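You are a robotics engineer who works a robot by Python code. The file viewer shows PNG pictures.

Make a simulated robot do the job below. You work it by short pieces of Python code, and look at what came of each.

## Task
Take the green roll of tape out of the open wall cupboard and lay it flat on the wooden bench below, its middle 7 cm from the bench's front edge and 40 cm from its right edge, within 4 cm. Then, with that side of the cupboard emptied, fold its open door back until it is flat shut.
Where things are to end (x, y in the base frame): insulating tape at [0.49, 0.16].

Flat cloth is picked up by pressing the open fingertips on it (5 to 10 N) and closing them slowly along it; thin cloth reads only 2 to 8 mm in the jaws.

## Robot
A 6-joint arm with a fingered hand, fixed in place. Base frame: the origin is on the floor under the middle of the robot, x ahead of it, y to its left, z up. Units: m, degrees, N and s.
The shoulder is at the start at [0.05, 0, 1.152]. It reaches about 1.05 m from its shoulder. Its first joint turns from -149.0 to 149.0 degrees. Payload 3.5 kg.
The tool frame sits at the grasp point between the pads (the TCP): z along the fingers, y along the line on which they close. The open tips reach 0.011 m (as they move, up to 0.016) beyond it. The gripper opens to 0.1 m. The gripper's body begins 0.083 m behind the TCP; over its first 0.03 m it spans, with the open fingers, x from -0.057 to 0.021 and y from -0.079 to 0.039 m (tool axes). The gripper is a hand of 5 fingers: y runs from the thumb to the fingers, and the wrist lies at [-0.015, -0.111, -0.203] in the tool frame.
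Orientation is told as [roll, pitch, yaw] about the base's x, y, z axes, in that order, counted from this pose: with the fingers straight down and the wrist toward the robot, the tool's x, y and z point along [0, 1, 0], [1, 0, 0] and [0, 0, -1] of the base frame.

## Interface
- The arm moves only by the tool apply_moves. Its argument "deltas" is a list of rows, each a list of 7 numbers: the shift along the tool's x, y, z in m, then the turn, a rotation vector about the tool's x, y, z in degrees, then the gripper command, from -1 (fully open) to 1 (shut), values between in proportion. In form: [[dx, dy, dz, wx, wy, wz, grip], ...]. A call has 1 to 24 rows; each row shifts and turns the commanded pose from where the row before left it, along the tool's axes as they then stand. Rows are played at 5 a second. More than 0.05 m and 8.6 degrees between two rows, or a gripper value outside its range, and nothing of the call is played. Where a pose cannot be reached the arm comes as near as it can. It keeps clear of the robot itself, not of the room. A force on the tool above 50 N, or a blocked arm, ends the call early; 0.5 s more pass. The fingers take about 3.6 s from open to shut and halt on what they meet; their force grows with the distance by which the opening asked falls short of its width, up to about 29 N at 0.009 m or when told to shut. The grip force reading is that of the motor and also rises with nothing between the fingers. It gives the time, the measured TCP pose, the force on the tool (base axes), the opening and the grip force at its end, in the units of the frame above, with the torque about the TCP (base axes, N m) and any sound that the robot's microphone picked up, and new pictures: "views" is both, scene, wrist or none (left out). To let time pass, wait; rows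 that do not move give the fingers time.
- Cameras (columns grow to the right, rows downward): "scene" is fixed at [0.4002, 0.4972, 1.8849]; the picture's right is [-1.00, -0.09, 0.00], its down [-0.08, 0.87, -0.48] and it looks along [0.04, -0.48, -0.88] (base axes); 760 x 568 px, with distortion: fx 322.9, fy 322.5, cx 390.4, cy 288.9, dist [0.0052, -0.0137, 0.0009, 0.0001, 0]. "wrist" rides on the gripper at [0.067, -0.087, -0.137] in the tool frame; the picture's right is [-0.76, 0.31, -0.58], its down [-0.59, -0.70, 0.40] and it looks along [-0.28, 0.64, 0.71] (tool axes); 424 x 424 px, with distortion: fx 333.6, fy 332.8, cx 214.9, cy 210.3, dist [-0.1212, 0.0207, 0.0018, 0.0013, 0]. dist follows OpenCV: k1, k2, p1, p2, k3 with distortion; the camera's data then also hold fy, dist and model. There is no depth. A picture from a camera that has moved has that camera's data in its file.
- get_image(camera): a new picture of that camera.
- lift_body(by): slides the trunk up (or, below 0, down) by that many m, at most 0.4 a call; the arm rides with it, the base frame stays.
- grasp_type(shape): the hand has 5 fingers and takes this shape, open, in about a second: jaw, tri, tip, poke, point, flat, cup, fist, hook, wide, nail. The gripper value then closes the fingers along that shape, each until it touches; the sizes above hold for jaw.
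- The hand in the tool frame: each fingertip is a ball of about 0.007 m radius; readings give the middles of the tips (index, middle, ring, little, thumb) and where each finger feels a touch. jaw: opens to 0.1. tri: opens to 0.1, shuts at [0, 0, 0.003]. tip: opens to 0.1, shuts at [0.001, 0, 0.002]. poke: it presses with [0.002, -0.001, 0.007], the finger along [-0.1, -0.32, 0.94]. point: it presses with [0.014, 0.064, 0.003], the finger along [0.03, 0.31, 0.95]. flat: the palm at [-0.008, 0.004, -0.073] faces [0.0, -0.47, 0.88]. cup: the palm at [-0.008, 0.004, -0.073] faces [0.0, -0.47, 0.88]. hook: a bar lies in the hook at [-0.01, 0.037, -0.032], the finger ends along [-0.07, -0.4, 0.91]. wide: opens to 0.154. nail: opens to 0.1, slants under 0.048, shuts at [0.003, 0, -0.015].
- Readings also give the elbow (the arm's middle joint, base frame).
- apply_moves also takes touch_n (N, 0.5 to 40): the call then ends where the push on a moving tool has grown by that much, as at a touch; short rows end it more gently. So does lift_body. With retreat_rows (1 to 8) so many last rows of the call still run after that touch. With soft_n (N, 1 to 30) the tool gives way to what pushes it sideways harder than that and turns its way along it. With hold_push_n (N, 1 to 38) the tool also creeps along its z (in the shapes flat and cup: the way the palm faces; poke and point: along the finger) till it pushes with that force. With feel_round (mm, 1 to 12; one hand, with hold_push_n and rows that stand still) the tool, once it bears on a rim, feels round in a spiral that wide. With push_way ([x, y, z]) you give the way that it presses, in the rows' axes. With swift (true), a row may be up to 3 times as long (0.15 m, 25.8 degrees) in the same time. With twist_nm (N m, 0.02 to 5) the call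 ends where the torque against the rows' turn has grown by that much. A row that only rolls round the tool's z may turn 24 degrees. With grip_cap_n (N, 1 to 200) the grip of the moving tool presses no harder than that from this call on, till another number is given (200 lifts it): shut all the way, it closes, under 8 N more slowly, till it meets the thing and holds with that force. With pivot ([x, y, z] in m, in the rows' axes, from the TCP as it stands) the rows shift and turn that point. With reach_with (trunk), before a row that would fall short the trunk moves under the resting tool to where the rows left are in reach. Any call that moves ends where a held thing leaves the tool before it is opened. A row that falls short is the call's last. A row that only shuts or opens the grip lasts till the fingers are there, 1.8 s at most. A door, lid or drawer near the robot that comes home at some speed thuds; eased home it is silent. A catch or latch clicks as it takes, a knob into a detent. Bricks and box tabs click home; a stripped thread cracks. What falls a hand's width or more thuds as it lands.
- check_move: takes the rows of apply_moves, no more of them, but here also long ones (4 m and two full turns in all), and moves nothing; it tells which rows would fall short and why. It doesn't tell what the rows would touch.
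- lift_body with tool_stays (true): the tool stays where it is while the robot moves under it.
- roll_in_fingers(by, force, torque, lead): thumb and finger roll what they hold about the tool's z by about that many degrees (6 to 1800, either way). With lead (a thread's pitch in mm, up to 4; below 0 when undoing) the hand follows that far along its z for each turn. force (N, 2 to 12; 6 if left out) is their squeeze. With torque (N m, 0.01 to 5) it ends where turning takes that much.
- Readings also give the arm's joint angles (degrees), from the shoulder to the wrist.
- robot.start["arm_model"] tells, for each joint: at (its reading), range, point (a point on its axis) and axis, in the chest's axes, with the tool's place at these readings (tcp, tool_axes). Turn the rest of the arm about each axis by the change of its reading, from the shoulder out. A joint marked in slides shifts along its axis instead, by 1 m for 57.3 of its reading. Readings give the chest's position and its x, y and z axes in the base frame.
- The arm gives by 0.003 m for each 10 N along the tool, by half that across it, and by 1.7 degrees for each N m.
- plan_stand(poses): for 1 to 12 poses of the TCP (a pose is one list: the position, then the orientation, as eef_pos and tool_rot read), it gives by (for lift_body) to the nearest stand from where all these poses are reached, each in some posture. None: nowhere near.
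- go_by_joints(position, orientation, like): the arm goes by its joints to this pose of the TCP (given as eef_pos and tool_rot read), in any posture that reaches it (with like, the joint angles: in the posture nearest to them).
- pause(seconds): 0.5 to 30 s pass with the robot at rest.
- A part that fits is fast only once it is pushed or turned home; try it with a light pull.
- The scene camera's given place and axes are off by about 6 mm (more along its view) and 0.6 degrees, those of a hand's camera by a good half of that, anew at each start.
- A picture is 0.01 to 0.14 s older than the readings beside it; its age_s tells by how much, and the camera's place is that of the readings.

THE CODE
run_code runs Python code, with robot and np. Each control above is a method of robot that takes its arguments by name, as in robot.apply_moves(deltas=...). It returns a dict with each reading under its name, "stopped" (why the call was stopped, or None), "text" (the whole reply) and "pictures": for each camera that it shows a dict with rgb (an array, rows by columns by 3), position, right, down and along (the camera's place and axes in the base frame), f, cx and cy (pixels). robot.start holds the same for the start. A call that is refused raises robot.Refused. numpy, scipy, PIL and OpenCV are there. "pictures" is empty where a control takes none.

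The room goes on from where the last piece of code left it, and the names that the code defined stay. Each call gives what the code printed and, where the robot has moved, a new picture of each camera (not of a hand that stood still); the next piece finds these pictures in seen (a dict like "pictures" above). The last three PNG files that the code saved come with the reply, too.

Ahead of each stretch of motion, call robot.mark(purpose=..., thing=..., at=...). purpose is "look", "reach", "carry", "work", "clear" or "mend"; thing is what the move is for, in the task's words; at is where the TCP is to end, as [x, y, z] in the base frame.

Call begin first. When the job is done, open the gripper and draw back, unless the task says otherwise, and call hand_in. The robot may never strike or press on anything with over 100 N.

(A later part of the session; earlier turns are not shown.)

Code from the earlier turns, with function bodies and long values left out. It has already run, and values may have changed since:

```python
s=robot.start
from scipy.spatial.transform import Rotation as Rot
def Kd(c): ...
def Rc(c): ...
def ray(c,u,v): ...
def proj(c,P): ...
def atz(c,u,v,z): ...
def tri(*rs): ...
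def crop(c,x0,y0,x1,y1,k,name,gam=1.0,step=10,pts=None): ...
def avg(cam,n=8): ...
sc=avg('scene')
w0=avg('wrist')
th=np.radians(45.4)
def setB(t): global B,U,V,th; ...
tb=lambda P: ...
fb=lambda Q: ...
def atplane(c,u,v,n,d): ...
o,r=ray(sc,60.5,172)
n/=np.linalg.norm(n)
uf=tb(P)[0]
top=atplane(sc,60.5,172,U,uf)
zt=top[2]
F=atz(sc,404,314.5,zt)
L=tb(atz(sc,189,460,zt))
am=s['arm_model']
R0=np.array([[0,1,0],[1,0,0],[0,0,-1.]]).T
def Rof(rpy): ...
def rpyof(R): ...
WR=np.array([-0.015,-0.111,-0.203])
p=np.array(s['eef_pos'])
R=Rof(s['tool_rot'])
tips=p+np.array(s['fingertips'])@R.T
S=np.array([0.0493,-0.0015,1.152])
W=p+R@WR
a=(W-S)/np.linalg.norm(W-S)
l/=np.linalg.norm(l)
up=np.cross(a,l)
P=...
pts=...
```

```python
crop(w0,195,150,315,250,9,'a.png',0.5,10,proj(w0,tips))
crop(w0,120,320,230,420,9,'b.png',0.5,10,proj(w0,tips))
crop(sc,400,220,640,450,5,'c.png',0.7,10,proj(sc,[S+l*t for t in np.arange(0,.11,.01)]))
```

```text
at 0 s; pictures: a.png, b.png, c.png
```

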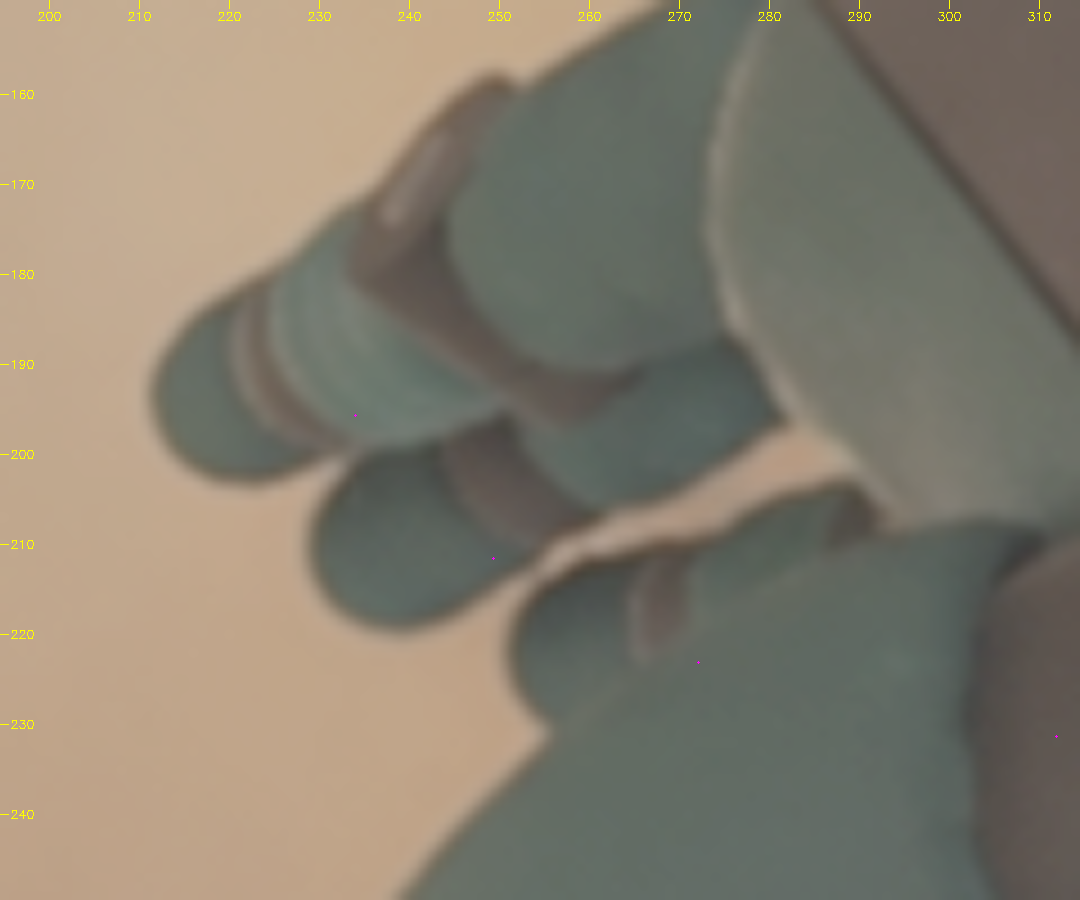

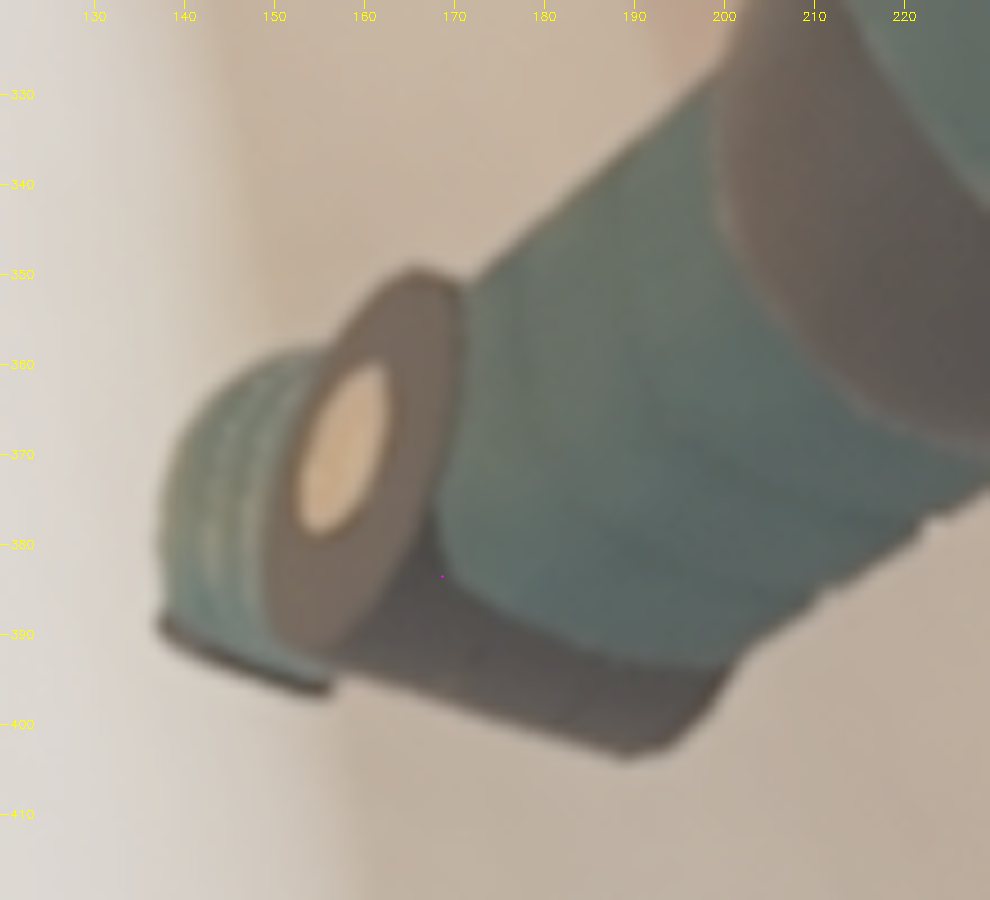

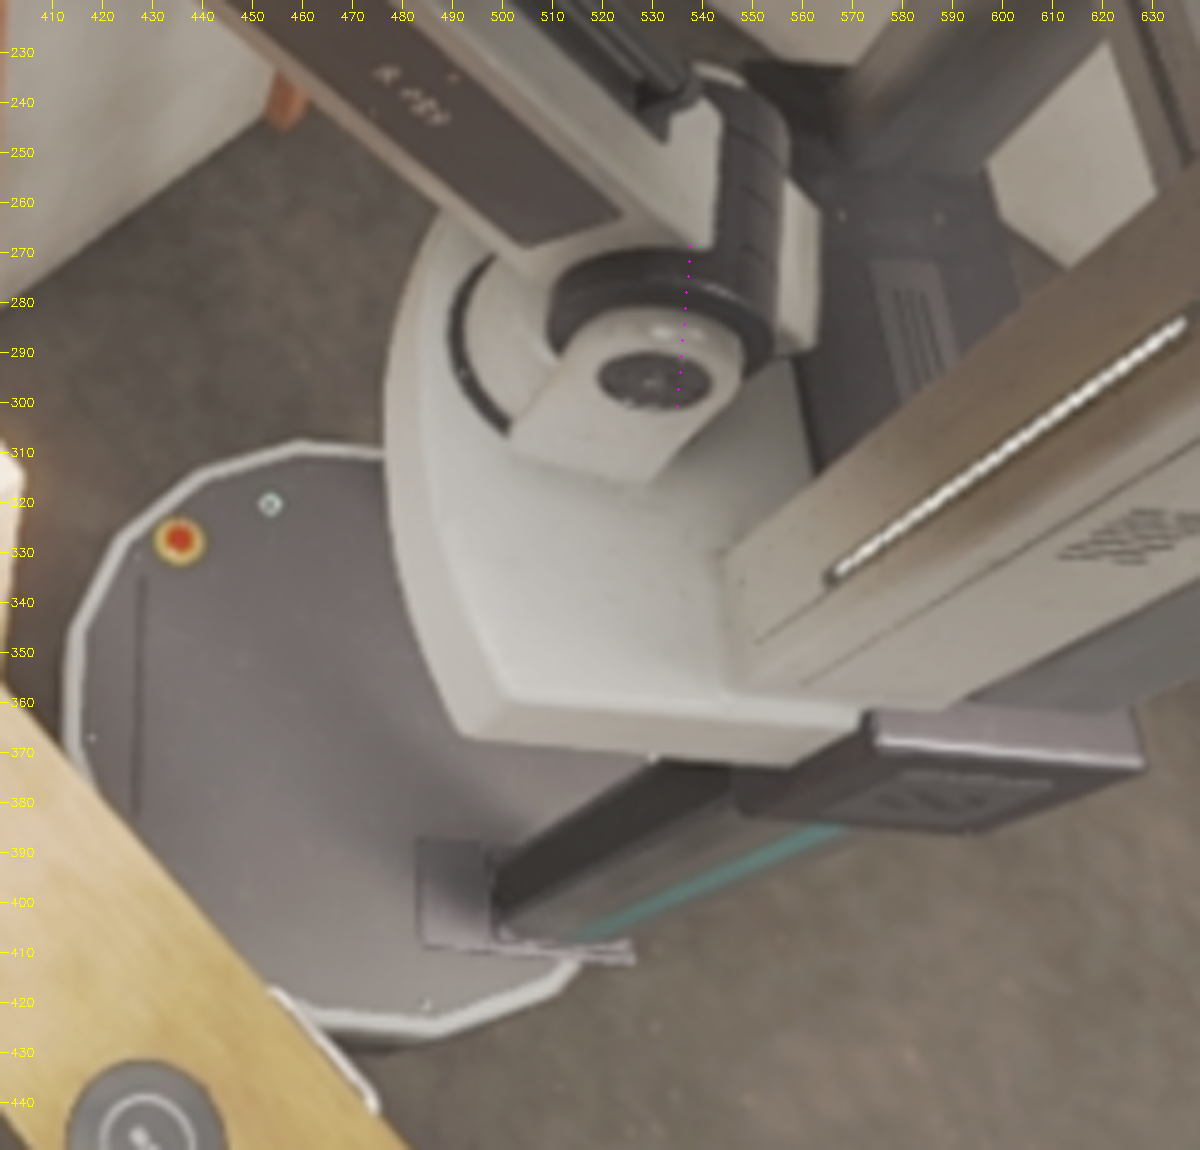

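```python
from scipy.optimize import least_squares
from types import SimpleNamespace as NS
PR={}
def par(**k):
    for n,v in k.items(): PR[n]=v if isinstance(v,tuple) else (v,0.1)
for i in range(3): par(**{f'sr{i}':(0,0.5),f'st{i}':(0,0.006 if i<2 else 0.01),f'wr{i}':(0,0.35),f'wt{i}':(0,0.004)})
par(th=(45.4,3),zb=.84,ubf=.39,vbr=-.635,vbl=.42,udo=.777,udi=.792,uc=.793,vR=-.613,vM=-.344,vLi=-.083,vLo=-.07,zt=1.51,zdb=1.15,zcb=1.16,fu=.515,fv=-.052,da=(5,5),lsh=(.08,.02),lw=(.03,.02))
def corr(c,q):
    k='s' if abs(c['f']-322.9)<.1 else 'w'
    R=Rc(c); uu,_,vv=np.linalg.svd(R);R=uu@vv
    R2=R@Rot.from_rotvec([getattr(q,f'{k}r{i}') for i in range(3)],degrees=True).as_matrix()
    d=dict(c); d['position']=np.array(c['position'])+R@[getattr(q,f'{k}t{i}') for i in range(3)]
    d['right'],d['down'],d['along']=R2.T; return d
def Bq(q): return Rot.from_euler('z',q.th,degrees=True).as_matrix()
OBS=[]
def opt(c,px,f,sig=1.,base=False): OBS.append(('p',c,px,f,sig,base))
def oln(c,pxs,f,sig=1.):
    for px in pxs: OBS.append(('l',c,px,f,sig,False))
eu,ev,ez=np.eye(3)
def resid(x,show=False):
    q=NS(**dict(zip(PR,x)));Bm=Bq(q);out=[(v-m)/sg for v,(m,sg) in zip(x,PR.values())];cc={}
    for k,c,px,f,sig,base in OBS:
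        if k=='e': out.append(f(q)/sig);continue
        if id(c) not in cc: cc[id(c)]=corr(c,q)
        d=cc[id(c)]
        if k=='p':
            P=np.array(f(q),float); P=P if base else Bm@P
            r=list(proj(d,P)[0]-px)
        else:
            P,D=f(q);P=Bm@np.array(P,float);D=Bm@np.array(D,float);o,rr=ray(d,*px)
            n=np.cross(P-o,D);n/=np.linalg.norm(n);r=[rr@n*d['f']]
        if show and max(np.abs(r))>1.3*sig: print(k,round(c['f']),px,np.round(r,1))
        out+= [v/sig for v in r]
    return np.array(out)
def solve():
    global Q
    r=least_squares(resid,[v[0] for v in PR.values()],x_scale=[v[1] for v in PR.values()],loss='soft_l1',f_scale=2)
    sd=np.sqrt(np.diag(np.linalg.inv(r.jac.T@r.jac)));Q=NS(**dict(zip(PR,r.x)))
    print(' '.join(f'{n}={v:.4f}({e:.4f})' for n,v,e in zip(PR,r.x,sd)));resid(r.x,True);setB(Q.th)
T0=tips.copy();S0=S.copy();l0=l.copy();W0=np.array([0.6257,-0.115,0.4417])@np.array(s['chest axes'])+s['chest position']
opt(sc,(234.7,148.3),lambda q:T0[0],1,True);opt(sc,(286.3,151.2),lambda q:T0[4],1,True)
opt(sc,(530.2,296),lambda q:S0+l0*q.lsh,1,True);opt(sc,(277,55),lambda q:W0+np.array([.1243,.9878,.0943])*q.lw,1.5,True)
for i,px in enumerate([(221.5,193.2),(239,209.8),(260.5,221.7)]): opt(w0,px,lambda q,i=i:T0[i],1.5,True)
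opt(w0,(156,378),lambda q:T0[4],4,True)
opt(sc,(318.5,264.8),lambda q:(q.ubf,q.vbr,q.zb));opt(w0,(64.5,373),lambda q:(q.ubf,q.vbr,q.zb));opt(sc,(542,519.5),lambda q:(q.ubf,q.vbl,q.zb))
oln(sc,[(281.5,288)],lambda q:((q.ubf,q.vbr,q.zb),eu));oln(w0,[(26,178)],lambda q:((q.ubf,q.vbr,q.zb),eu));oln(w0,[(0,396)],lambda q:((q.ubf,q.vbr,q.zb),ev))
oln(sc,[(399.3,356),(453,418)],lambda q:((q.ubf,q.vbr,q.zb),ev))
opt(sc,(60.5,172),lambda q:(q.udo,q.vR,q.zt));oln(sc,[(153,256.5),(120,226.5)],lambda q:((q.udo,q.vR,0),ez))
opt(w0,(45.5,94),lambda q:(q.udo,q.vR,q.zdb),1.5);oln(w0,[(78,3),(66,36)],lambda q:((q.udo,q.vR,0),ez),1.5);oln(w0,[(5,90.5),(38,93.7)],lambda q:((q.udo,q.vR,q.zdb),ev))
opt(sc,(112,277),lambda q:(q.udo,q.vM,q.zt));opt(sc,(101.7,283),lambda q:(q.udi,q.vM,q.zt))
oln(sc,[(202,337),(160,309)],lambda q:((q.udo,q.vM,0),ez));oln(sc,[(140,308),(185,337)],lambda q:((q.udi,q.vM,0),ez))
opt(sc,(185,449),lambda q:(q.uc,q.vLi,q.zt),1.5);opt(sc,(189,460),lambda q:(q.uc,q.vLo,q.zt),2)
oln(sc,[(212,451.3),(272,455.5)],lambda q:((q.uc,q.vLi,0),ez));oln(sc,[(220,460.7),(274,462.5)],lambda q:((q.uc,q.vLo,0),ez))
oln(sc,[(178,447.5),(137,478),(54,540)],lambda q:((q.uc,q.vLi,q.zt),eu))
oln(sc,[(197,532),(249,489.5)],lambda q:((q.uc,q.vLo,q.zcb),eu))
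dd=lambda q:(np.cos(np.radians(q.da)),-np.sin(np.radians(q.da)),0)
opt(sc,(404,314.5),lambda q:(q.fu,q.fv,q.zt));opt(sc,(396,379),lambda q:(q.fu,q.fv,q.zdb))
oln(sc,[(336,359),(199.5,447.5)],lambda q:((q.fu,q.fv,q.zt),dd(q)));oln(sc,[(367.5,399.3)],lambda q:((q.fu,q.fv,q.zdb),dd(q)))
OBS.append(('e',0,0,lambda q:(np.array([.49,.16,0])@Bq(q))[0]-.07-q.ubf,.005,0))
OBS.append(('e',0,0,lambda q:(np.array([.49,.16,0])@Bq(q))[1]-.40-q.vbr,.005,0))
solve()
C=corr(sc,Q)
for z in(1.17,1.19,1.21,1.23):
    print(z,'tape',tb(atz(C,208.3,383.3,z)),np.linalg.norm(atz(C,193,387,z)-atz(C,223.5,380,z)))
print('shadow',tb(atplane(C,209,351.5,V,Q.vM)))
for z in(0.98,1.02):print('platform',[tb(atz(C,*px,z)) for px in[(501,360),(487,320),(484,290),(571,364)]])
print('handle',[tb(atplane(C,*px,V,Q.fv-.003)) for px in[(384.5,372),(384.3,384)]])
print('bench things',[tb(atz(C,*px,Q.zb)) for px in[(346,330),(327,345),(370,402),(381,415),(429,449),(445,491),(495,506)]])
print(proj(C,[.49,.16,Q.zb]))
```

```text
sr0=-0.2406(0.1840) st0=0.0012(0.0040) wr0=-0.0092(0.2746) wt0=0.0072(0.0012) sr1=0.8283(0.2224) st1=0.0016(0.0032) wr1=-0.0910(0.2650) wt1=0.0011(0.0012) sr2=-0.0815(0.2673) st2=0.0069(0.0032) wr2=0.0754(0.2478) wt2=-0.0026(0.0024) th=45.1355(0.3047) zb=0.8001(0.0094) ubf=0.3889(0.0037) vbr=-0.6390(0.0048) vbl=0.4477(0.0069) udo=0.7729(0.0038) udi=0.7871(0.0038) uc=0.7861(0.0038) vR=-0.6119(0.0046) vM=-0.3450(0.0044) vLi=-0.0850(0.0043) vLo=-0.0686(0.0044) zt=1.4974(0.0030) zdb=1.1393(0.0042) zcb=1.1597(0.0143) fu=0.5056(0.0034) fv=-0.0487(0.0039) da=5.0194(0.4340) lsh=0.0909(0.0052) lw=0.0423(0.0051)
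l 323 (202, 337) [1.3]
p 323 (185, 449) [-3.4 -2.3]
1.17 tape [ 0.8238 -0.2957  1.17  ] 0.06283805733444796
1.19 tape [ 0.8184 -0.2855  1.19  ] 0.06106313288777742
1.21 tape [ 0.813  -0.2752  1.21  ] 0.059288208441107
1.23 tape [ 0.8076 -0.265   1.23  ] 0.05751328399443638
shadow [ 0.786  -0.345   1.1952]
platform [array([0.215 , 0.0776, 0.98  ]), array([ 0.1526, -0.0305,  0.98  ]), array([ 0.0819, -0.1058,  0.98  ]), array([0.0712, 0.2132, 0.98  ])]
platform [array([0.2336, 0.0771, 1.02  ]), array([ 0.174 , -0.0262,  1.02  ]), array([ 0.1064, -0.0981,  1.02  ]), array([0.0962, 0.2066, 1.02  ])]
handle [array([ 0.5365, -0.0517,  1.2733]), array([ 0.5374, -0.0517,  1.1738])]
bench things [array([ 0.4707, -0.3463,  0.8001]), array([ 0.554 , -0.3439,  0.8001]), array([ 0.5577, -0.1003,  0.8001]), array([ 0.5557, -0.0477,  0.8001]), array([0.5065, 0.1187, 0.8001]), array([0.5456, 0.2259, 0.8001]), array([0.4643, 0.342 , 0.8001])]
[[368.173 351.385]]
at 0 s; pictures: none, as the robot has not moved
```

```python
from scipy.spatial.transform import Slerp, RotationSpline
from scipy.interpolate import CubicSpline, PchipInterpolator
AX=np.array([0,.6014,.799])
def seg(a,b,r,n=4): return [list(np.array(a)+(np.array(b)-np.array(a))*t)+[r] for t in np.linspace(0,1,n)]
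def handmodel(ft):
    ft=np.array(ft);H={}
    kn=[(0.012,.036,-.072),(-.008,.038,-.072),(-.028,.036,-.072),(-.047,.03,-.078)]
    H['fing']=sum([seg(ft[i],(np.array(kn[i])+ft[i])/2+[0,.012,0],.008)+seg((np.array(kn[i])+ft[i])/2+[0,.012,0],kn[i],.011) for i in range(4)],[])
    H['thumb']=seg(ft[4],(0,-.04,-.04),.008)+seg((0,-.04,-.04),(0,-.025,-.09),.016)
    H['palm']=sum([seg((x,.025,-.082),(x,-.055,-.13),.019,6) for x in(-.039,-.017,.005)],[])
    H['wrist']=seg(WR+AX*.045,WR+AX*.07,.04,2)+[list(WR)+[.056]]
    H['cam']=seg((.067,-.087,-.137),(.07,-.10,-.155),.022,2)
    return {k:np.array(v) for k,v in H.items()}
def boxd(P,lo,hi):
    d=np.maximum(np.array(lo)-P,P-np.array(hi));return np.linalg.norm(np.maximum(d,0),axis=1)+np.minimum(d.max(1),0)
HINGE=np.array([0.773,-0.075]);ZS=1.156
def doorframe(ang):
    a=np.radians(ang);e=np.array([-np.sin(a),-np.cos(a),0]);n=np.array([-np.cos(a),np.sin(a),0]);return e,n   # along door, outward normal
def envd(P,ang):
    e,n=doorframe(ang);D=P-[*HINGE,0];Pd=np.stack([D@e,D@n,P[:,2]],1)
    return dict(rdoor=boxd(P,(Q.udo,Q.vR,Q.zdb),(Q.udi,Q.vM,Q.zt)),rhandle=boxd(P,(Q.udo-.05,Q.vM-.04,1.16),(Q.udo,Q.vM-.024,1.29)),
      shelf=boxd(P,(Q.uc,Q.vR,Q.zdb),(1.0,Q.vLo,ZS)),top=boxd(P,(Q.uc,Q.vR,Q.zt-.018),(1.0,Q.vLo,Q.zt)),side=boxd(P,(Q.uc,Q.vLi,Q.zdb),(1.,Q.vLo,Q.zt)),
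      lamp=boxd(P,(.60,-.7,1.505),(.72,.5,1.62)),bench=boxd(P,(Q.ubf,Q.vbr,0),(1,Q.vbl,Q.zb)),
      door=boxd(Pd,(0,-.015,Q.zdb),(.269,0,Q.zt)),handle=boxd(Pd,(.229,0,1.16),(.245,.05,1.29)))
def armpts(p,R,h):
    S=np.array([.0493,-.0015,h]);W=p+R@WR;L=np.linalg.norm(W-S);a=(W-S)/L;l=np.cross([0,0,1],a);l/=np.linalg.norm(l);up=np.cross(a,l)
    o=[list(S+a*t+l*i+up*j)+[.004] for t in np.linspace(0.1,L-.085,40) for i,j in[(-.046,-.05),(.046,-.05),(-.046,.05),(.046,.05),(0,.085),(0,-.05),(.046,0),(-.046,0)]]
    o+=seg(W-a*.07,W-a*.04,.04,2)
    return np.array(o),L,np.degrees(np.arcsin(a[2])),np.degrees(np.arccos(a@R@AX))
def clear(p,R,h,H,ang=95,n=4,skip=()):
    parts={k:np.c_[p+v[:,:3]@R.T,v[:,3]] for k,v in H.items()};parts['arm'],L,el,bend=armpts(p,R,h);res=[]
    for k,v in parts.items():
        for e,d in envd(tb(v[:,:3]),ang).items():
            if f'{k}-{e}' not in skip: res.append((round(float((d-v[:,3]).min()),3),f'{k}-{e}'))
    return f'L{L:.3f} el{el:.0f} bend{bend:.0f}',sorted(res)[:n]
H=handmodel(s['fingertips'])
for yaw in(15,25,35,45):
  for lean in(0,10,15):
    R=Rof([-lean,0,yaw])
    print(yaw,lean,clear(fb([.823,-.292,1.175]),R,1.03,H,skip=('fing-shelf','thumb-shelf')), clear(np.array([.49,.16,.818]),R,.68,H,n=0)[0])
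```

```text
15 0 ('L0.798 el26 bend80', [(0.006, 'palm-rdoor'), (0.027, 'fing-rdoor'), (0.034, 'palm-rhandle'), (0.037, 'wrist-rdoor')]) L0.494 el44 bend97
15 10 ('L0.806 el26 bend81', [(0.024, 'palm-rdoor'), (0.035, 'fing-rdoor'), (0.039, 'arm-door'), (0.048, 'cam-door')]) L0.497 el43 bend97
15 15 ('L0.809 el25 bend82', [(0.028, 'arm-door'), (0.033, 'palm-rdoor'), (0.04, 'cam-door'), (0.041, 'fing-rdoor')]) L0.498 el43 bend97
25 0 ('L0.798 el26 bend79', [(0.005, 'palm-rdoor'), (0.026, 'wrist-rdoor'), (0.032, 'palm-rhandle'), (0.037, 'fing-rdoor')]) L0.496 el43 bend97
25 10 ('L0.800 el26 bend79', [(0.023, 'palm-rdoor'), (0.043, 'fing-rdoor'), (0.048, 'wrist-rdoor'), (0.05, 'arm-door')]) L0.493 el44 bend96
25 15 ('L0.800 el26 bend79', [(0.032, 'palm-rdoor'), (0.039, 'arm-door'), (0.045, 'cam-door'), (0.048, 'fing-rdoor')]) L0.491 el43 bend95
35 0 ('L0.802 el26 bend79', [(0.001, 'palm-rdoor'), (0.014, 'wrist-rdoor'), (0.027, 'palm-rhandle'), (0.041, 'wrist-rhandle')]) L0.502 el43 bend98
35 10 ('L0.797 el26 bend78', [(0.02, 'palm-rdoor'), (0.037, 'wrist-rdoor'), (0.048, 'palm-rhandle'), (0.051, 'fing-rdoor')]) L0.493 el44 bend96
35 15 ('L0.794 el26 bend77', [(0.031, 'palm-rdoor'), (0.049, 'wrist-rdoor'), (0.052, 'arm-door'), (0.054, 'fing-rdoor')]) L0.488 el44 bend94
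45 0 ('L0.809 el25 bend81', [(-0.005, 'palm-rdoor'), (0.003, 'wrist-rdoor'), (0.021, 'palm-rhandle'), (0.03, 'wrist-rhandle')]) L0.510 el42 bend99
45 10 ('L0.798 el26 bend78', [(0.017, 'palm-rdoor'), (0.027, 'wrist-rdoor'), (0.043, 'palm-rhandle'), (0.044, 'thumb-rdoor')]) L0.496 el43 bend96
45 15 ('L0.792 el26 bend76', [(0.027, 'palm-rdoor'), (0.039, 'wrist-rdoor'), (0.044, 'thumb-rdoor'), (0.053, 'palm-rhandle')]) L0.489 el44 bend95
at 0 s; pictures: none, as the robot has not moved
```

```python
cur=dict(s)
def upd(r,show=True):
    global cur
    cur=r
    if show: print({k:r[k] for k in r if k not in('pictures','text','chest axes','elbow','arm_model')},'\n bench-frame',tb(r['eef_pos']))
    return r
def pose(): return np.array(cur['eef_pos']),Rof(cur['tool_rot'])
def path(wps,start=None,v=.035,w=6.,n=None):
    p0,Ra=start or pose()
    P=np.array([p0]+[x[0] for x in wps]);Rs=Rot.from_matrix([Ra]+[x[1] for x in wps])
    d=np.maximum(np.linalg.norm(np.diff(P,axis=0),axis=1)/v,np.degrees((Rs[:-1].inv()*Rs[1:]).magnitude())/w);t=np.r_[0,np.cumsum(d)]
    n=n or max(2,int(np.ceil(t[-1]))+2)
    wt=np.minimum(1,np.minimum(np.arange(1,n+1),np.arange(n,0,-1))/3);ts=np.minimum(np.cumsum(wt)/wt.sum()*t[-1],t[-1])
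    fp=CubicSpline(t,P,bc_type='natural');fr=CubicSpline(t,(Rs[len(Rs)//2].inv()*Rs).as_rotvec(),bc_type='natural')
    return [(fp(x),(Rs[len(Rs)//2]*Rot.from_rotvec(fr(x))).as_matrix()) for x in ts]
def rows(ps,g,start=None):
    p,R=start or pose();out=[];g=np.broadcast_to(g,len(ps))
    for (p2,R2),gg in zip(ps,g):
        out.append([float(x) for x in [*(R.T@(p2-p)),*Rot.from_matrix(R.T@R2).as_rotvec(degrees=True),gg]]);p,R=p2,R2
    return out
RG=Rof([-14,0,32])
st=(np.array(s['eef_pos'])-[0,0,.1],Rof(s['tool_rot']))
wp1=[(fb([.545,-.36,1.24]),Rof([-9,0,22])),(fb([.69,-.272,1.21]),RG)]
ps=path(wp1,st)
for p,R in ps: print(tb(p),clear(p,R,1.05,H,n=3))
print(robot.plan_stand(poses=[[*fb([.823,-.292,1.2]),-14,0,32]])['text'])
print(robot.plan_stand(poses=[[.49,.16,.818,-14,0,32]])['text'])
```

```text
[ 0.4519 -0.5807  1.2886] ('L0.729 el37 bend91', [(0.16, 'cam-lamp'), (0.165, 'palm-lamp'), (0.173, 'fing-lamp')])
[ 0.4571 -0.5583  1.2841] ('L0.714 el38 bend91', [(0.16, 'cam-lamp'), (0.165, 'palm-lamp'), (0.173, 'fing-lamp')])
[ 0.4653 -0.525   1.2773] ('L0.693 el38 bend91', [(0.16, 'cam-lamp'), (0.164, 'palm-lamp'), (0.17, 'wrist-lamp')])
[ 0.4745 -0.4925  1.2706] ('L0.675 el39 bend92', [(0.159, 'cam-lamp'), (0.163, 'palm-lamp'), (0.164, 'wrist-lamp')])
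[ 0.485  -0.4611  1.264 ] ('L0.659 el39 bend92', [(0.155, 'wrist-lamp'), (0.158, 'cam-lamp'), (0.162, 'palm-lamp')])
[ 0.4974 -0.4313  1.2574] ('L0.646 el39 bend92', [(0.145, 'wrist-lamp'), (0.156, 'cam-lamp'), (0.16, 'palm-lamp')])
[ 0.512  -0.4034  1.251 ] ('L0.637 el39 bend92', [(0.133, 'wrist-lamp'), (0.146, 'fing-rhandle'), (0.152, 'cam-lamp')])
[ 0.5294 -0.3779  1.2447] ('L0.631 el39 bend91', [(0.119, 'wrist-lamp'), (0.125, 'fing-rhandle'), (0.148, 'cam-lamp')])
[ 0.55   -0.355   1.2386] ('L0.631 el38 bend90', [(0.103, 'wrist-lamp'), (0.104, 'fing-rhandle'), (0.128, 'palm-rhandle')])
[ 0.5739 -0.335   1.2327] ('L0.635 el37 bend89', [(0.083, 'fing-rhandle'), (0.085, 'wrist-lamp'), (0.109, 'palm-rhandle')])
[ 0.6006 -0.3172  1.2269] ('L0.643 el36 bend88', [(0.062, 'fing-rhandle'), (0.067, 'wrist-lamp'), (0.091, 'palm-rhandle')])
[ 0.6292 -0.3012  1.2212] ('L0.655 el35 bend86', [(0.043, 'fing-rhandle'), (0.051, 'wrist-lamp'), (0.069, 'palm-rhandle')])
[ 0.6593 -0.2863  1.2156] ('L0.669 el33 bend85', [(0.031, 'fing-rhandle'), (0.041, 'wrist-lamp'), (0.055, 'palm-rhandle')])
[ 0.6797 -0.2767  1.2119] ('L0.680 el32 bend84', [(0.035, 'fing-rhandle'), (0.039, 'wrist-lamp'), (0.044, 'fing-rdoor')])
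[ 0.69  -0.272  1.21 ] ('L0.686 el32 bend83', [(0.037, 'fing-rdoor'), (0.039, 'wrist-lamp'), (0.041, 'fing-rhandle')])
by: 0.0
by: -0.5
at 0 s; pictures: scene, wrist
```

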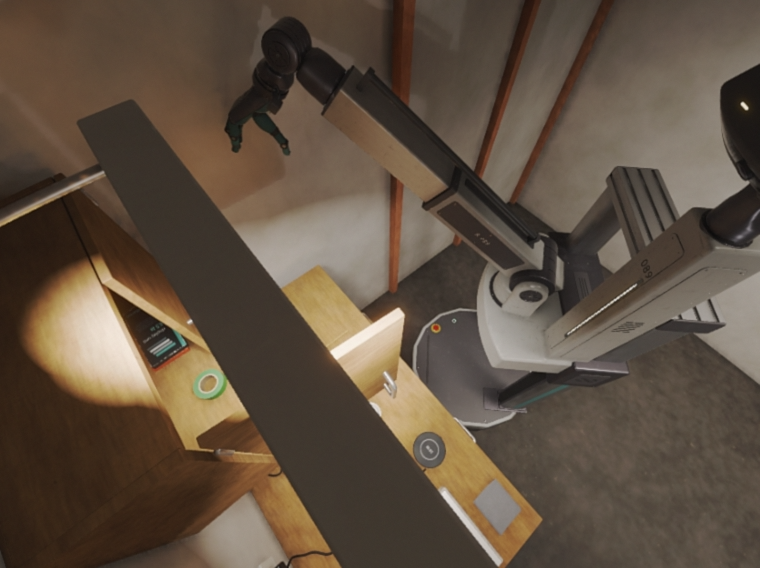

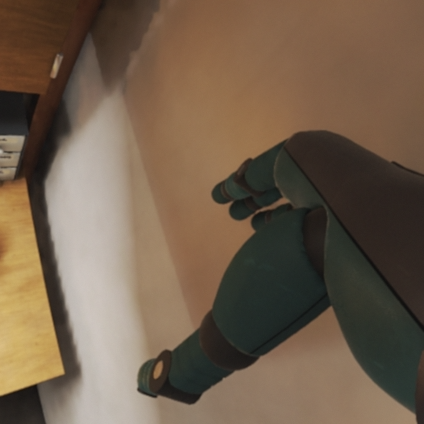

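```python
robot.mark(purpose='reach',thing='green roll of tape',at=[float(x) for x in fb([.823,-.292,1.175])])
upd(robot.grasp_type(shape='tri'))
upd(robot.lift_body(by=-0.11))
w1=avg('wrist',4);s1=avg('scene',4);r1=cur
wp1=[(fb([.54,-.35,1.238]),Rof([-9,0,22])),(fb([.675,-.268,1.21]),RG)]
ps=path(wp1);rw=rows(ps,-1)
ck=robot.check_move(deltas=rw);print(ck['text'])
upd(robot.apply_moves(deltas=rw))
w2=avg('wrist');s2=avg('scene');r2=cur
crop(w2,0,0,424,424,3,'a.png',0.8,20)
crop(w1,0,0,424,424,2,'b.png',0.8,20)
```

```text
{'stopped': None, 'time_s': 0.9, 'eef_pos': [0.7364, -0.0994, 1.3906], 'tool_rot': [0.0, -0.1, 0.1], 'wrist_force': [-0.9, 0.2, 0.7], 'ft_torque': [-0.03, -0.04, 0.0], 'width': 0.0998, 'grip_force': 0.1, 'shape': 'tri', 'fingertips': [[0.0088, 0.0551, 0.0], [-0.008, 0.0564, 0.0039], [-0.0241, -0.0155, -0.035], [-0.0343, -0.0139, -0.0423], [-0.0005, -0.0577, 0.0031]], 'joint angles': [11.3, 127.0, 0.0, 14.6, 6.7, -90.5, -9.0], 'trunk travel left (down, up)': [-0.647, 0.063], 'chest position': [-0.0014, -0.0011, 1.1515]} 
 bench-frame [ 0.449  -0.5921  1.3906]
{'stopped': None, 'time_s': 2.8, 'eef_pos': [0.735, -0.0997, 1.2811], 'tool_rot': [0.0, -0.1, 0.1], 'wrist_force': [0.8, 0.2, 0.1], 'ft_torque': [-0.01, 0.01, -0.03], 'width': 0.0998, 'grip_force': 0.1, 'shape': 'tri', 'fingertips': [[0.0088, 0.0551, 0.0], [-0.008, 0.0564, 0.0039], [-0.0232, -0.017, -0.0403], [-0.0325, -0.0146, -0.0484], [-0.0005, -0.0577, 0.0031]], 'joint angles': [11.3, 127.0, 0.0, 14.6, 6.8, -90.5, -9.0], 'trunk travel left (down, up)': [-0.537, 0.173], 'chest position': [0.0002, 0.0018, 1.0416]} 
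 bench-frame [ 0.4478 -0.5913  1.2811]
every row is in reach
fingertips at the last pose, as now bent (base frame): [[0.71, 0.327, 1.207], [0.721, 0.312, 1.208], [0.66, 0.271, 1.255], [0.666, 0.265, 1.264], [0.619, 0.259, 1.207]]
{'stopped': None, 'time_s': 6.8, 'eef_pos': [0.668, 0.291, 1.21], 'tool_rot': [-13.8, -0.1, 31.8], 'wrist_force': [0.3, -0.2, -0.3], 'ft_torque': [0.02, 0.02, -0.03], 'width': 0.0998, 'grip_force': 0.0, 'shape': 'tri', 'fingertips': [[0.0088, 0.0551, 0.0], [-0.008, 0.0564, 0.0039], [-0.0232, -0.017, -0.0403], [-0.0325, -0.0146, -0.0484], [-0.0005, -0.0577, 0.0031]], 'joint angles': [-27.1, 122.9, 0.0, 11.3, -8.1, -84.5, -11.3], "joints allow a turn about the tool's z of": [90.0, -40.0], 'trunk travel left (down, up)': [-0.537, 0.173], 'chest position': [-0.0014, 0.0013, 1.0407]} 
 bench-frame [ 0.6775 -0.2682  1.21  ]
at 7 s; pictures: scene, wrist, a.png, b.png
```

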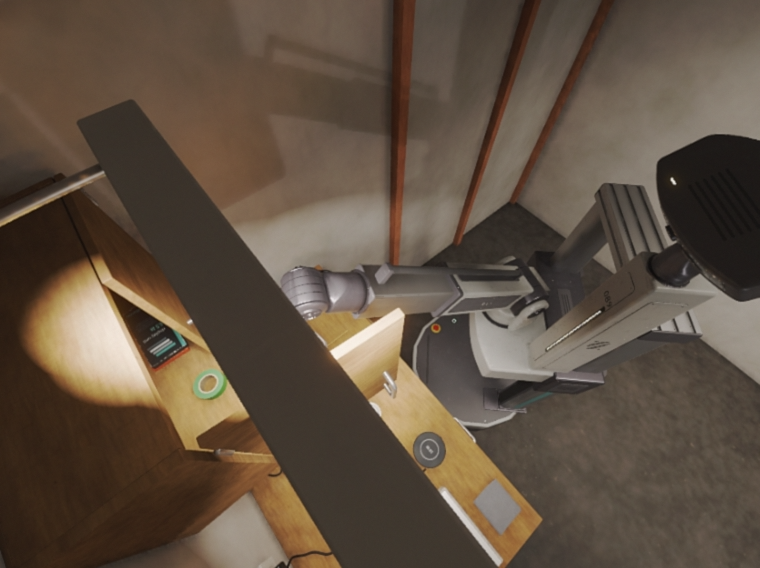

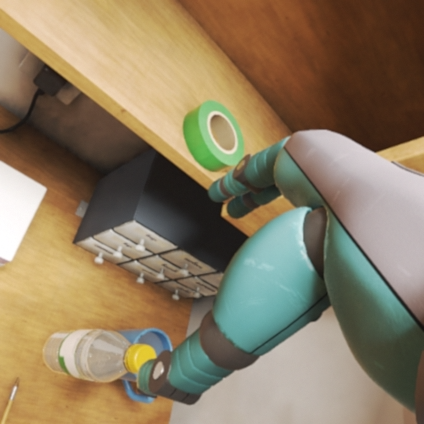

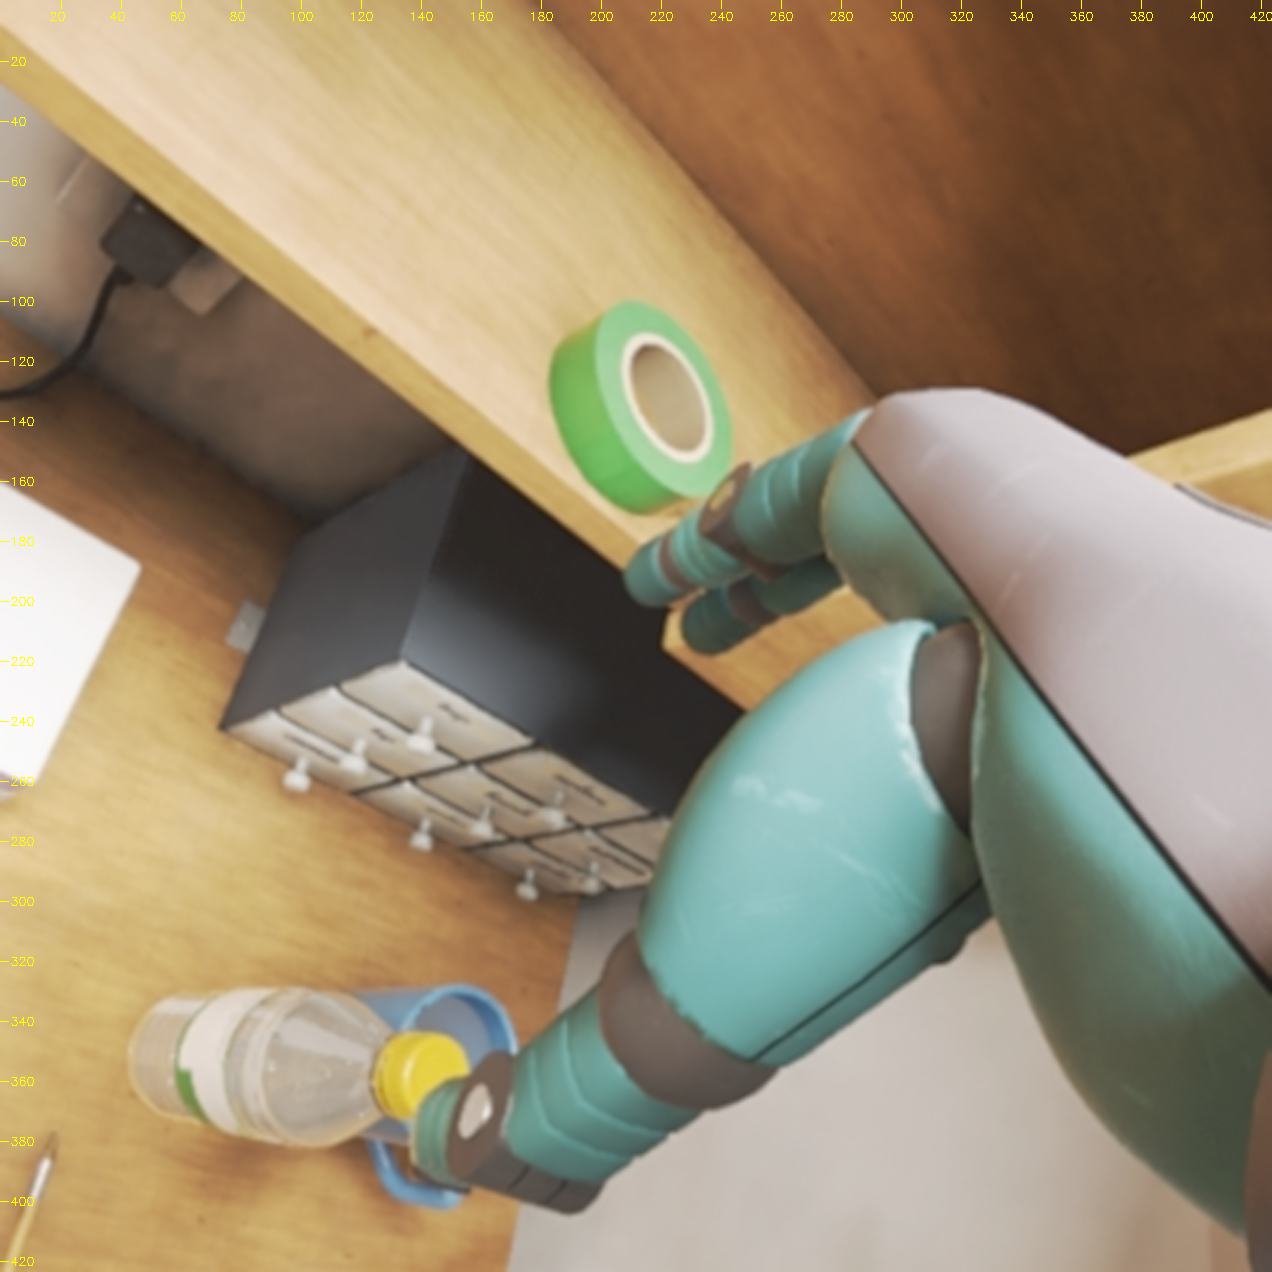

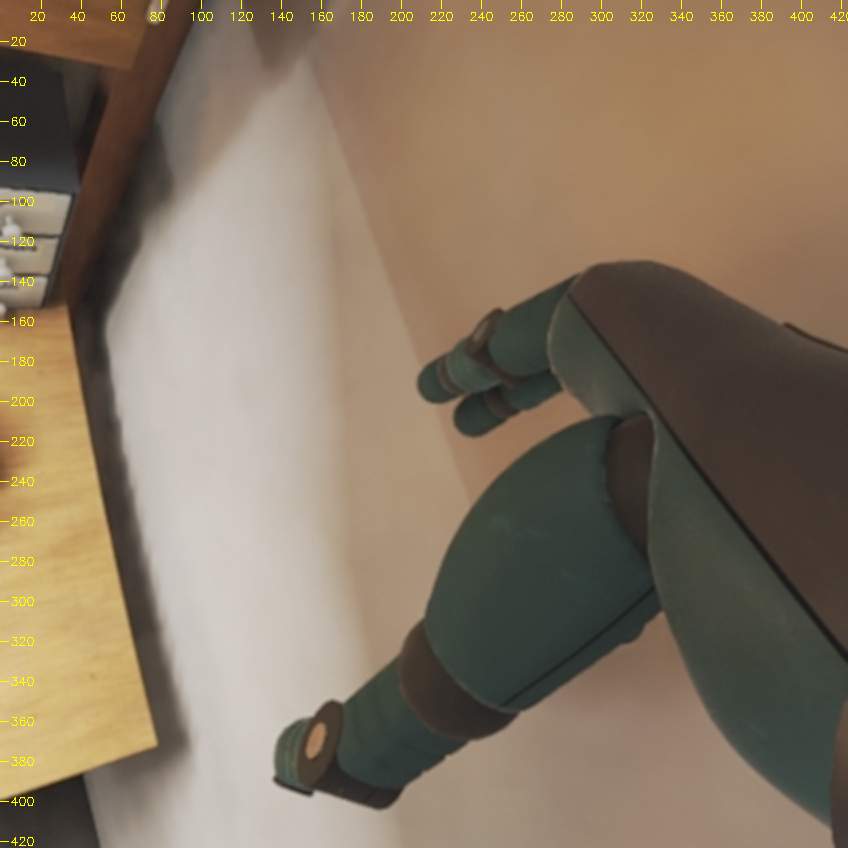

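```python
crop(w2,165,85,295,245,8,'a.png',1,10)
crop(sc,185,360,235,405,22,'b.png',1,5)
crop(s2,265,250,425,350,7,'c.png',.8,10)
```

```text
at 7 s; pictures: a.png, b.png, c.png
```

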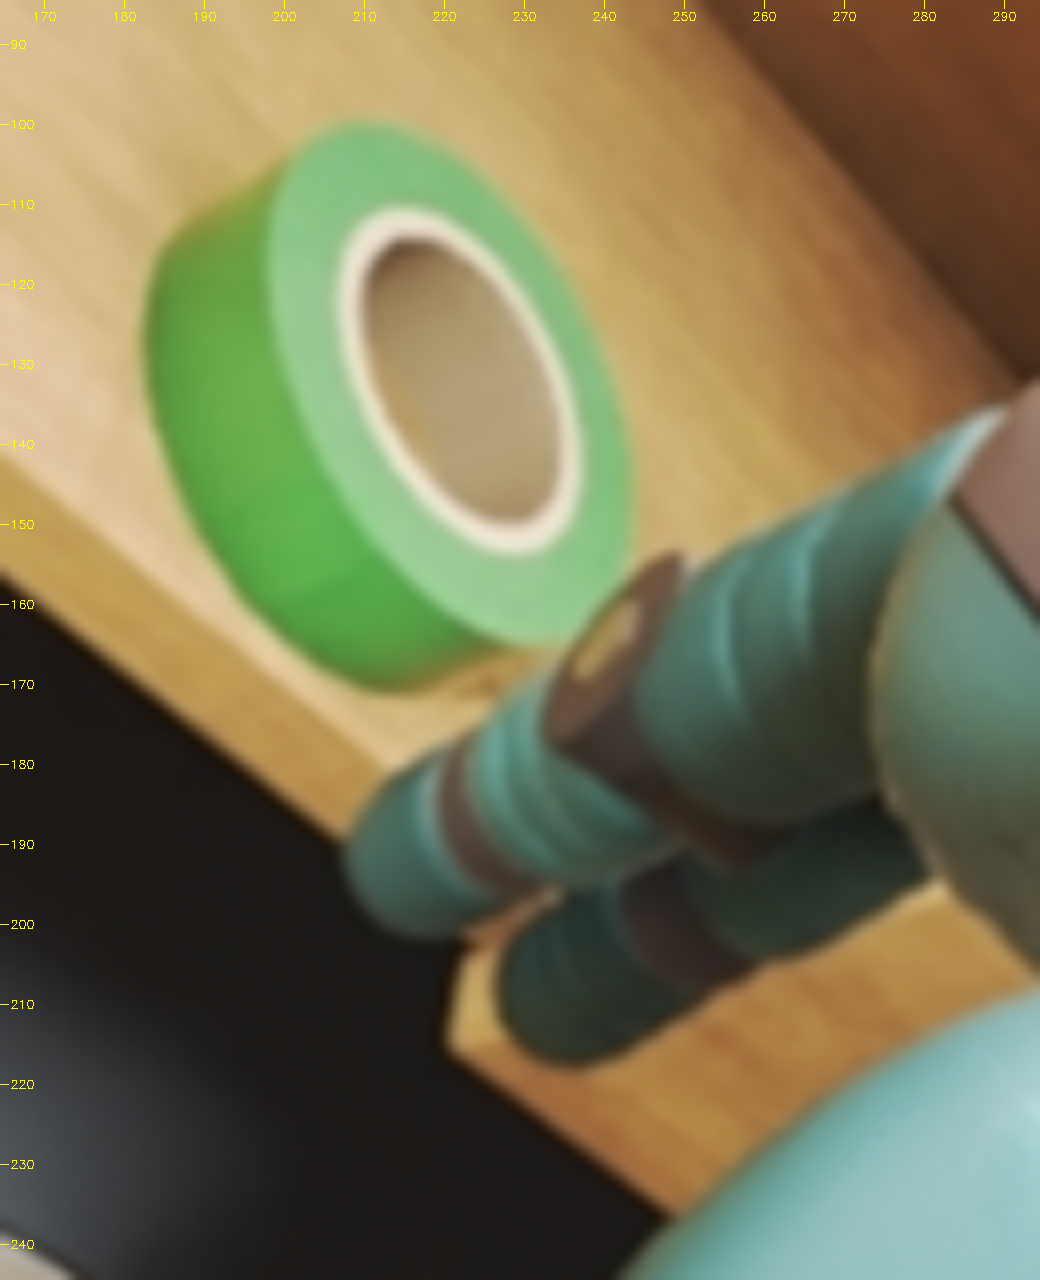

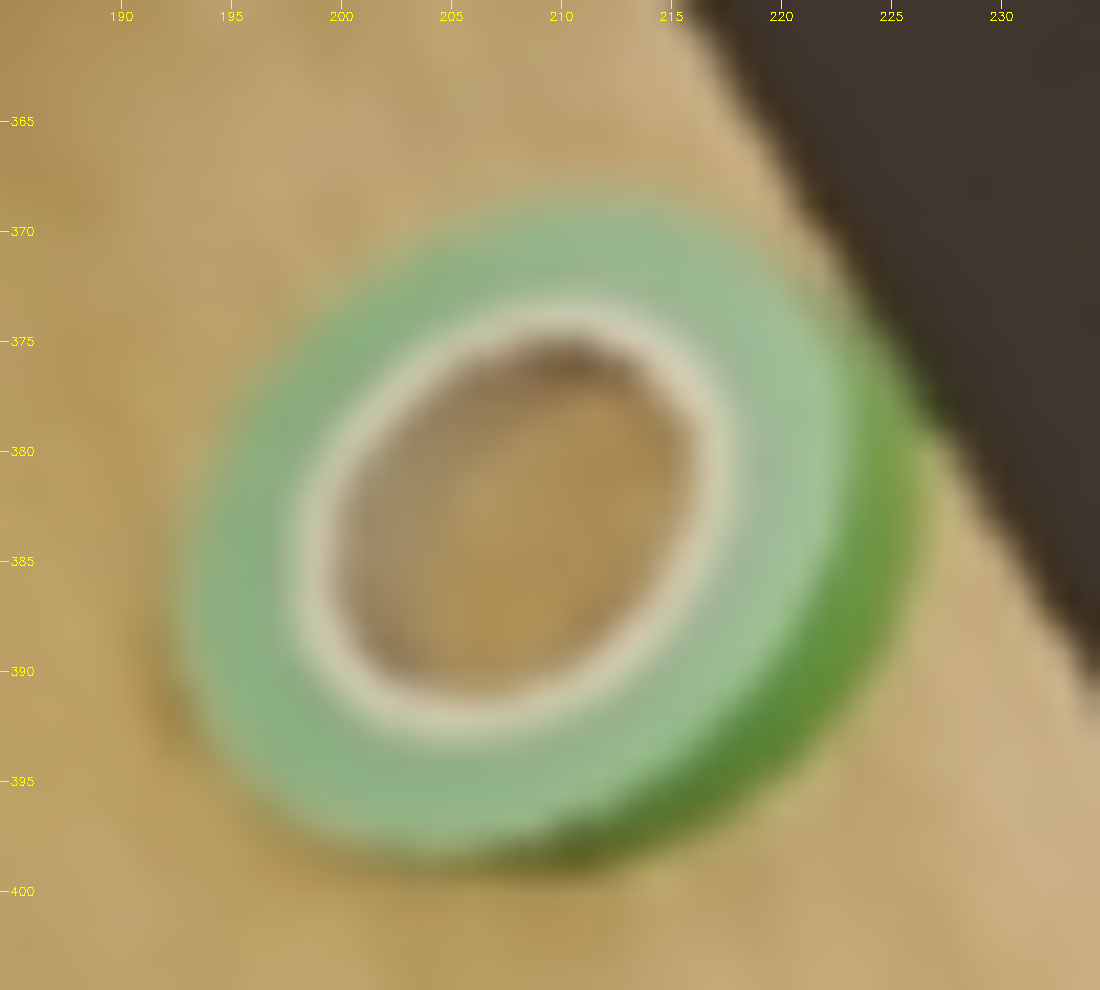

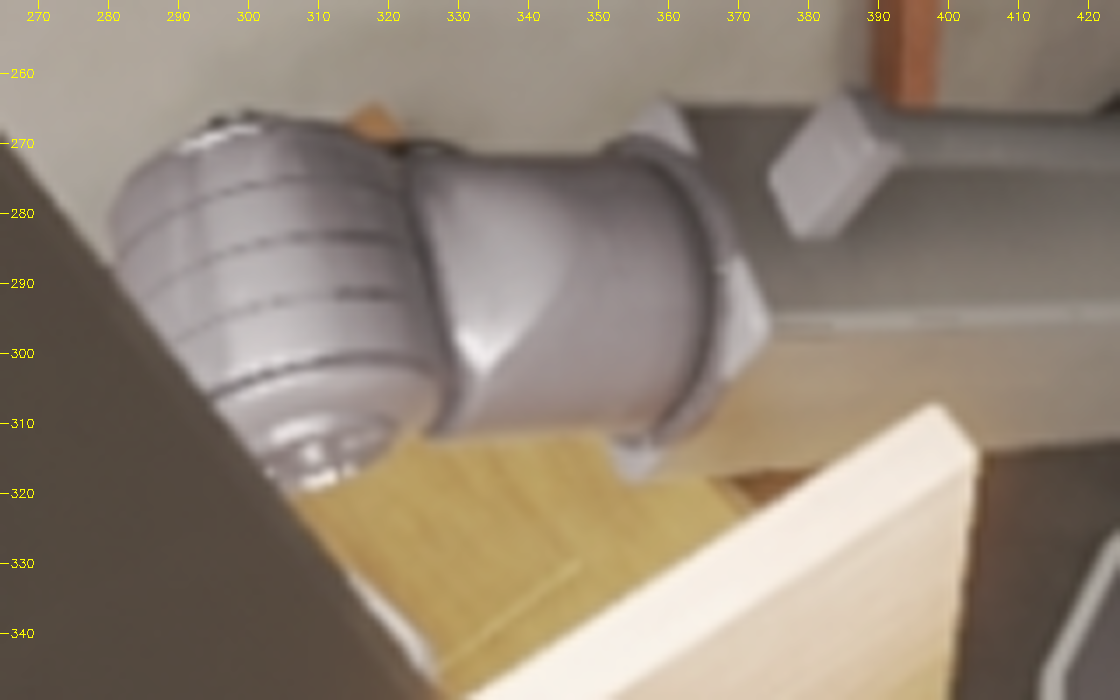

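```python
par(tu=.823,tv=-.294,zs=1.156,tt=(.019,.005),tr=(.031,.01),ti=(.016,.01))
def ocirc(c,pxs,f,sig):
    for px in pxs:
        def g(q,px=px):
            u,v,z,r=f(q);P=atz(corr(c,q),*px,z)@Bq(q);return np.hypot(P[0]-u,P[1]-v)-r
        OBS.append(('e',0,0,g,sig,0))
topo=lambda q:(q.tu,q.tv,q.zs+q.tt,q.tr);topi=lambda q:(q.tu,q.tv,q.zs+q.tt,q.ti);boto=lambda q:(q.tu,q.tv,q.zs,q.tr)
ocirc(w2,[(210,99.6),(197.8,118),(243.3,145),(231,165.2),(230,111.2),(209.5,150.5)],topo,.001)
ocirc(w2,[(216,114.2),(209.6,124),(228,149.8),(234.8,140)],topi,.001)
ocirc(w2,[(182.3,128),(190,151),(212,170.8)],boto,.001)
ocirc(sc,[(211.5,368.2),(223.2,380),(204,398.3),(192.3,386.5)],topo,.0015)
ocirc(sc,[(210,374.7),(216.2,381),(206,391.3),(199.5,385)],topi,.0015)
ocirc(sc,[(226.6,383),(220,395)],boto,.0015)
opt(w2,(220,215.5),lambda q:(q.udo,q.vM,q.zdb));oln(w2,[(248.5,236.5)],lambda q:((q.udo,q.vM,q.zdb),ev));oln(w2,[(283,196.5)],lambda q:((q.udo,q.vM,q.zdb),ez))
oln(w2,[(376,151.3),(422,136)],lambda q:((q.udi,q.vM,q.zdb),ez))
oln(w2,[(165,142),(212,180.5)],lambda q:((q.uc,q.vM,q.zs),ev));oln(w2,[(165,156.7),(206,189.7),(0,27.5)],lambda q:((q.uc,q.vM,q.zcb),ev))
opt(w1,(78,372),lambda q:(q.ubf,q.vbr,q.zb));oln(w1,[(33,153)],lambda q:((q.ubf,q.vbr,q.zb),eu));oln(w1,[(0,399)],lambda q:((q.ubf,q.vbr,q.zb),ev))
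oln(w1,[(2,23),(50,32.5)],lambda q:((q.udo,q.vR,q.zdb),ev),1.5)
oln(w2,[(193,299),(169,422)],lambda q:((q.ubf,q.vbr,q.zb),eu),1.5)
p,R=pose();T2=p+np.array(r2['fingertips'])@R.T
opt(w2,(217.8,191.7),lambda q:T2[0],1.5,True);opt(w2,(236.3,207.8),lambda q:T2[1],1.5,True)
def fk(r):
    Rr=np.eye(3);t=np.zeros(3);out=[]
    for i in range(7):
        d=r['joint angles'][i]-am['at'][i];ax=np.array(am['axis'][i]);pt=np.array(am['point'][i])
        out.append((Rr@pt+t,Rr@ax))
        if am['slides'][i]: t=t+Rr@ax*d/57.3
        else:
            M=Rot.from_rotvec(ax*d,degrees=True).as_matrix();t=t+Rr@(pt-M@pt);Rr=Rr@M
    A=np.array(r['chest axes']);c=np.array(r['chest position'])
    return [(p@A+c,a@A) for p,a in out],(Rr@np.array(am['tcp'])+t)@A+c
J2,tcp=fk(r2);print(tcp,p,J2[5],p+R@WR)
opt(s2,(309.5,314.8),lambda q:J2[5][0]-J2[5][1]*q.lw,1.2,True)
solve()
C2=corr(w2,Q)
print('bottle',tb(atz(C2,62,352,Q.zb)),'brush',tb(atz(C2,17,379,Q.zb)),tb(atz(C2,3,422,Q.zb)),'white',tb(atz(C2,47,189,Q.zb)),tb(atz(C2,10,262,Q.zb)))
print('cap',tb(tri((atz(C2,62,352,Q.zb),ez),ray(C2,142,359))[0]))
print('back',tb(atz(C2,230,61,Q.zs)))
```

```text
[0.6679 0.2899 1.2081] [0.668 0.291 1.21 ] (array([0.5554, 0.2601, 1.4087]), array([ 0.3829, -0.9161,  0.1191])) [0.5555 0.2611 1.4105]
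sr0=-0.3110(0.1560) st0=-0.0002(0.0023) wr0=0.0471(0.2444) wt0=0.0062(0.0010) sr1=0.8845(0.1564) st1=0.0023(0.0023) wr1=0.0236(0.2196) wt1=0.0017(0.0010) sr2=0.1017(0.1760) st2=0.0051(0.0021) wr2=0.1067(0.1512) wt2=-0.0048(0.0021) th=44.8823(0.2011) zb=0.7995(0.0046) ubf=0.3920(0.0021) vbr=-0.6358(0.0031) vbl=0.4516(0.0045) udo=0.7758(0.0023) udi=0.7895(0.0024) uc=0.7889(0.0023) vR=-0.6071(0.0028) vM=-0.3405(0.0025) vLi=-0.0813(0.0027) vLo=-0.0661(0.0027) zt=1.4992(0.0020) zdb=1.1409(0.0021) zcb=1.1444(0.0023) fu=0.5083(0.0020) fv=-0.0452(0.0024) da=4.9823(0.4167) lsh=0.0943(0.0039) lw=0.0410(0.0021) tu=0.8261(0.0026) tv=-0.2913(0.0025) zs=1.1576(0.0021) tt=0.0177(0.0007) tr=0.0311(0.0005) ti=0.0170(0.0004)
p 334 (221.5, 193.2) [2.1 0.4]
l 323 (202, 337) [1.4]
p 323 (185, 449) [-3.9 -2. ]
p 334 (236.3, 207.8) [-2.1  1.3]
bottle [ 0.6516 -0.3893  0.7995] brush [ 0.5999 -0.3376  0.7995] [ 0.5436 -0.3397  0.7995] white [ 0.883  -0.264   0.7995] [ 0.7483 -0.2631  0.7995]
cap [ 0.6521 -0.3892  1.0084]
back [ 0.9573 -0.2958  1.1576]
at 7 s; pictures: none, as the robot has not moved
```

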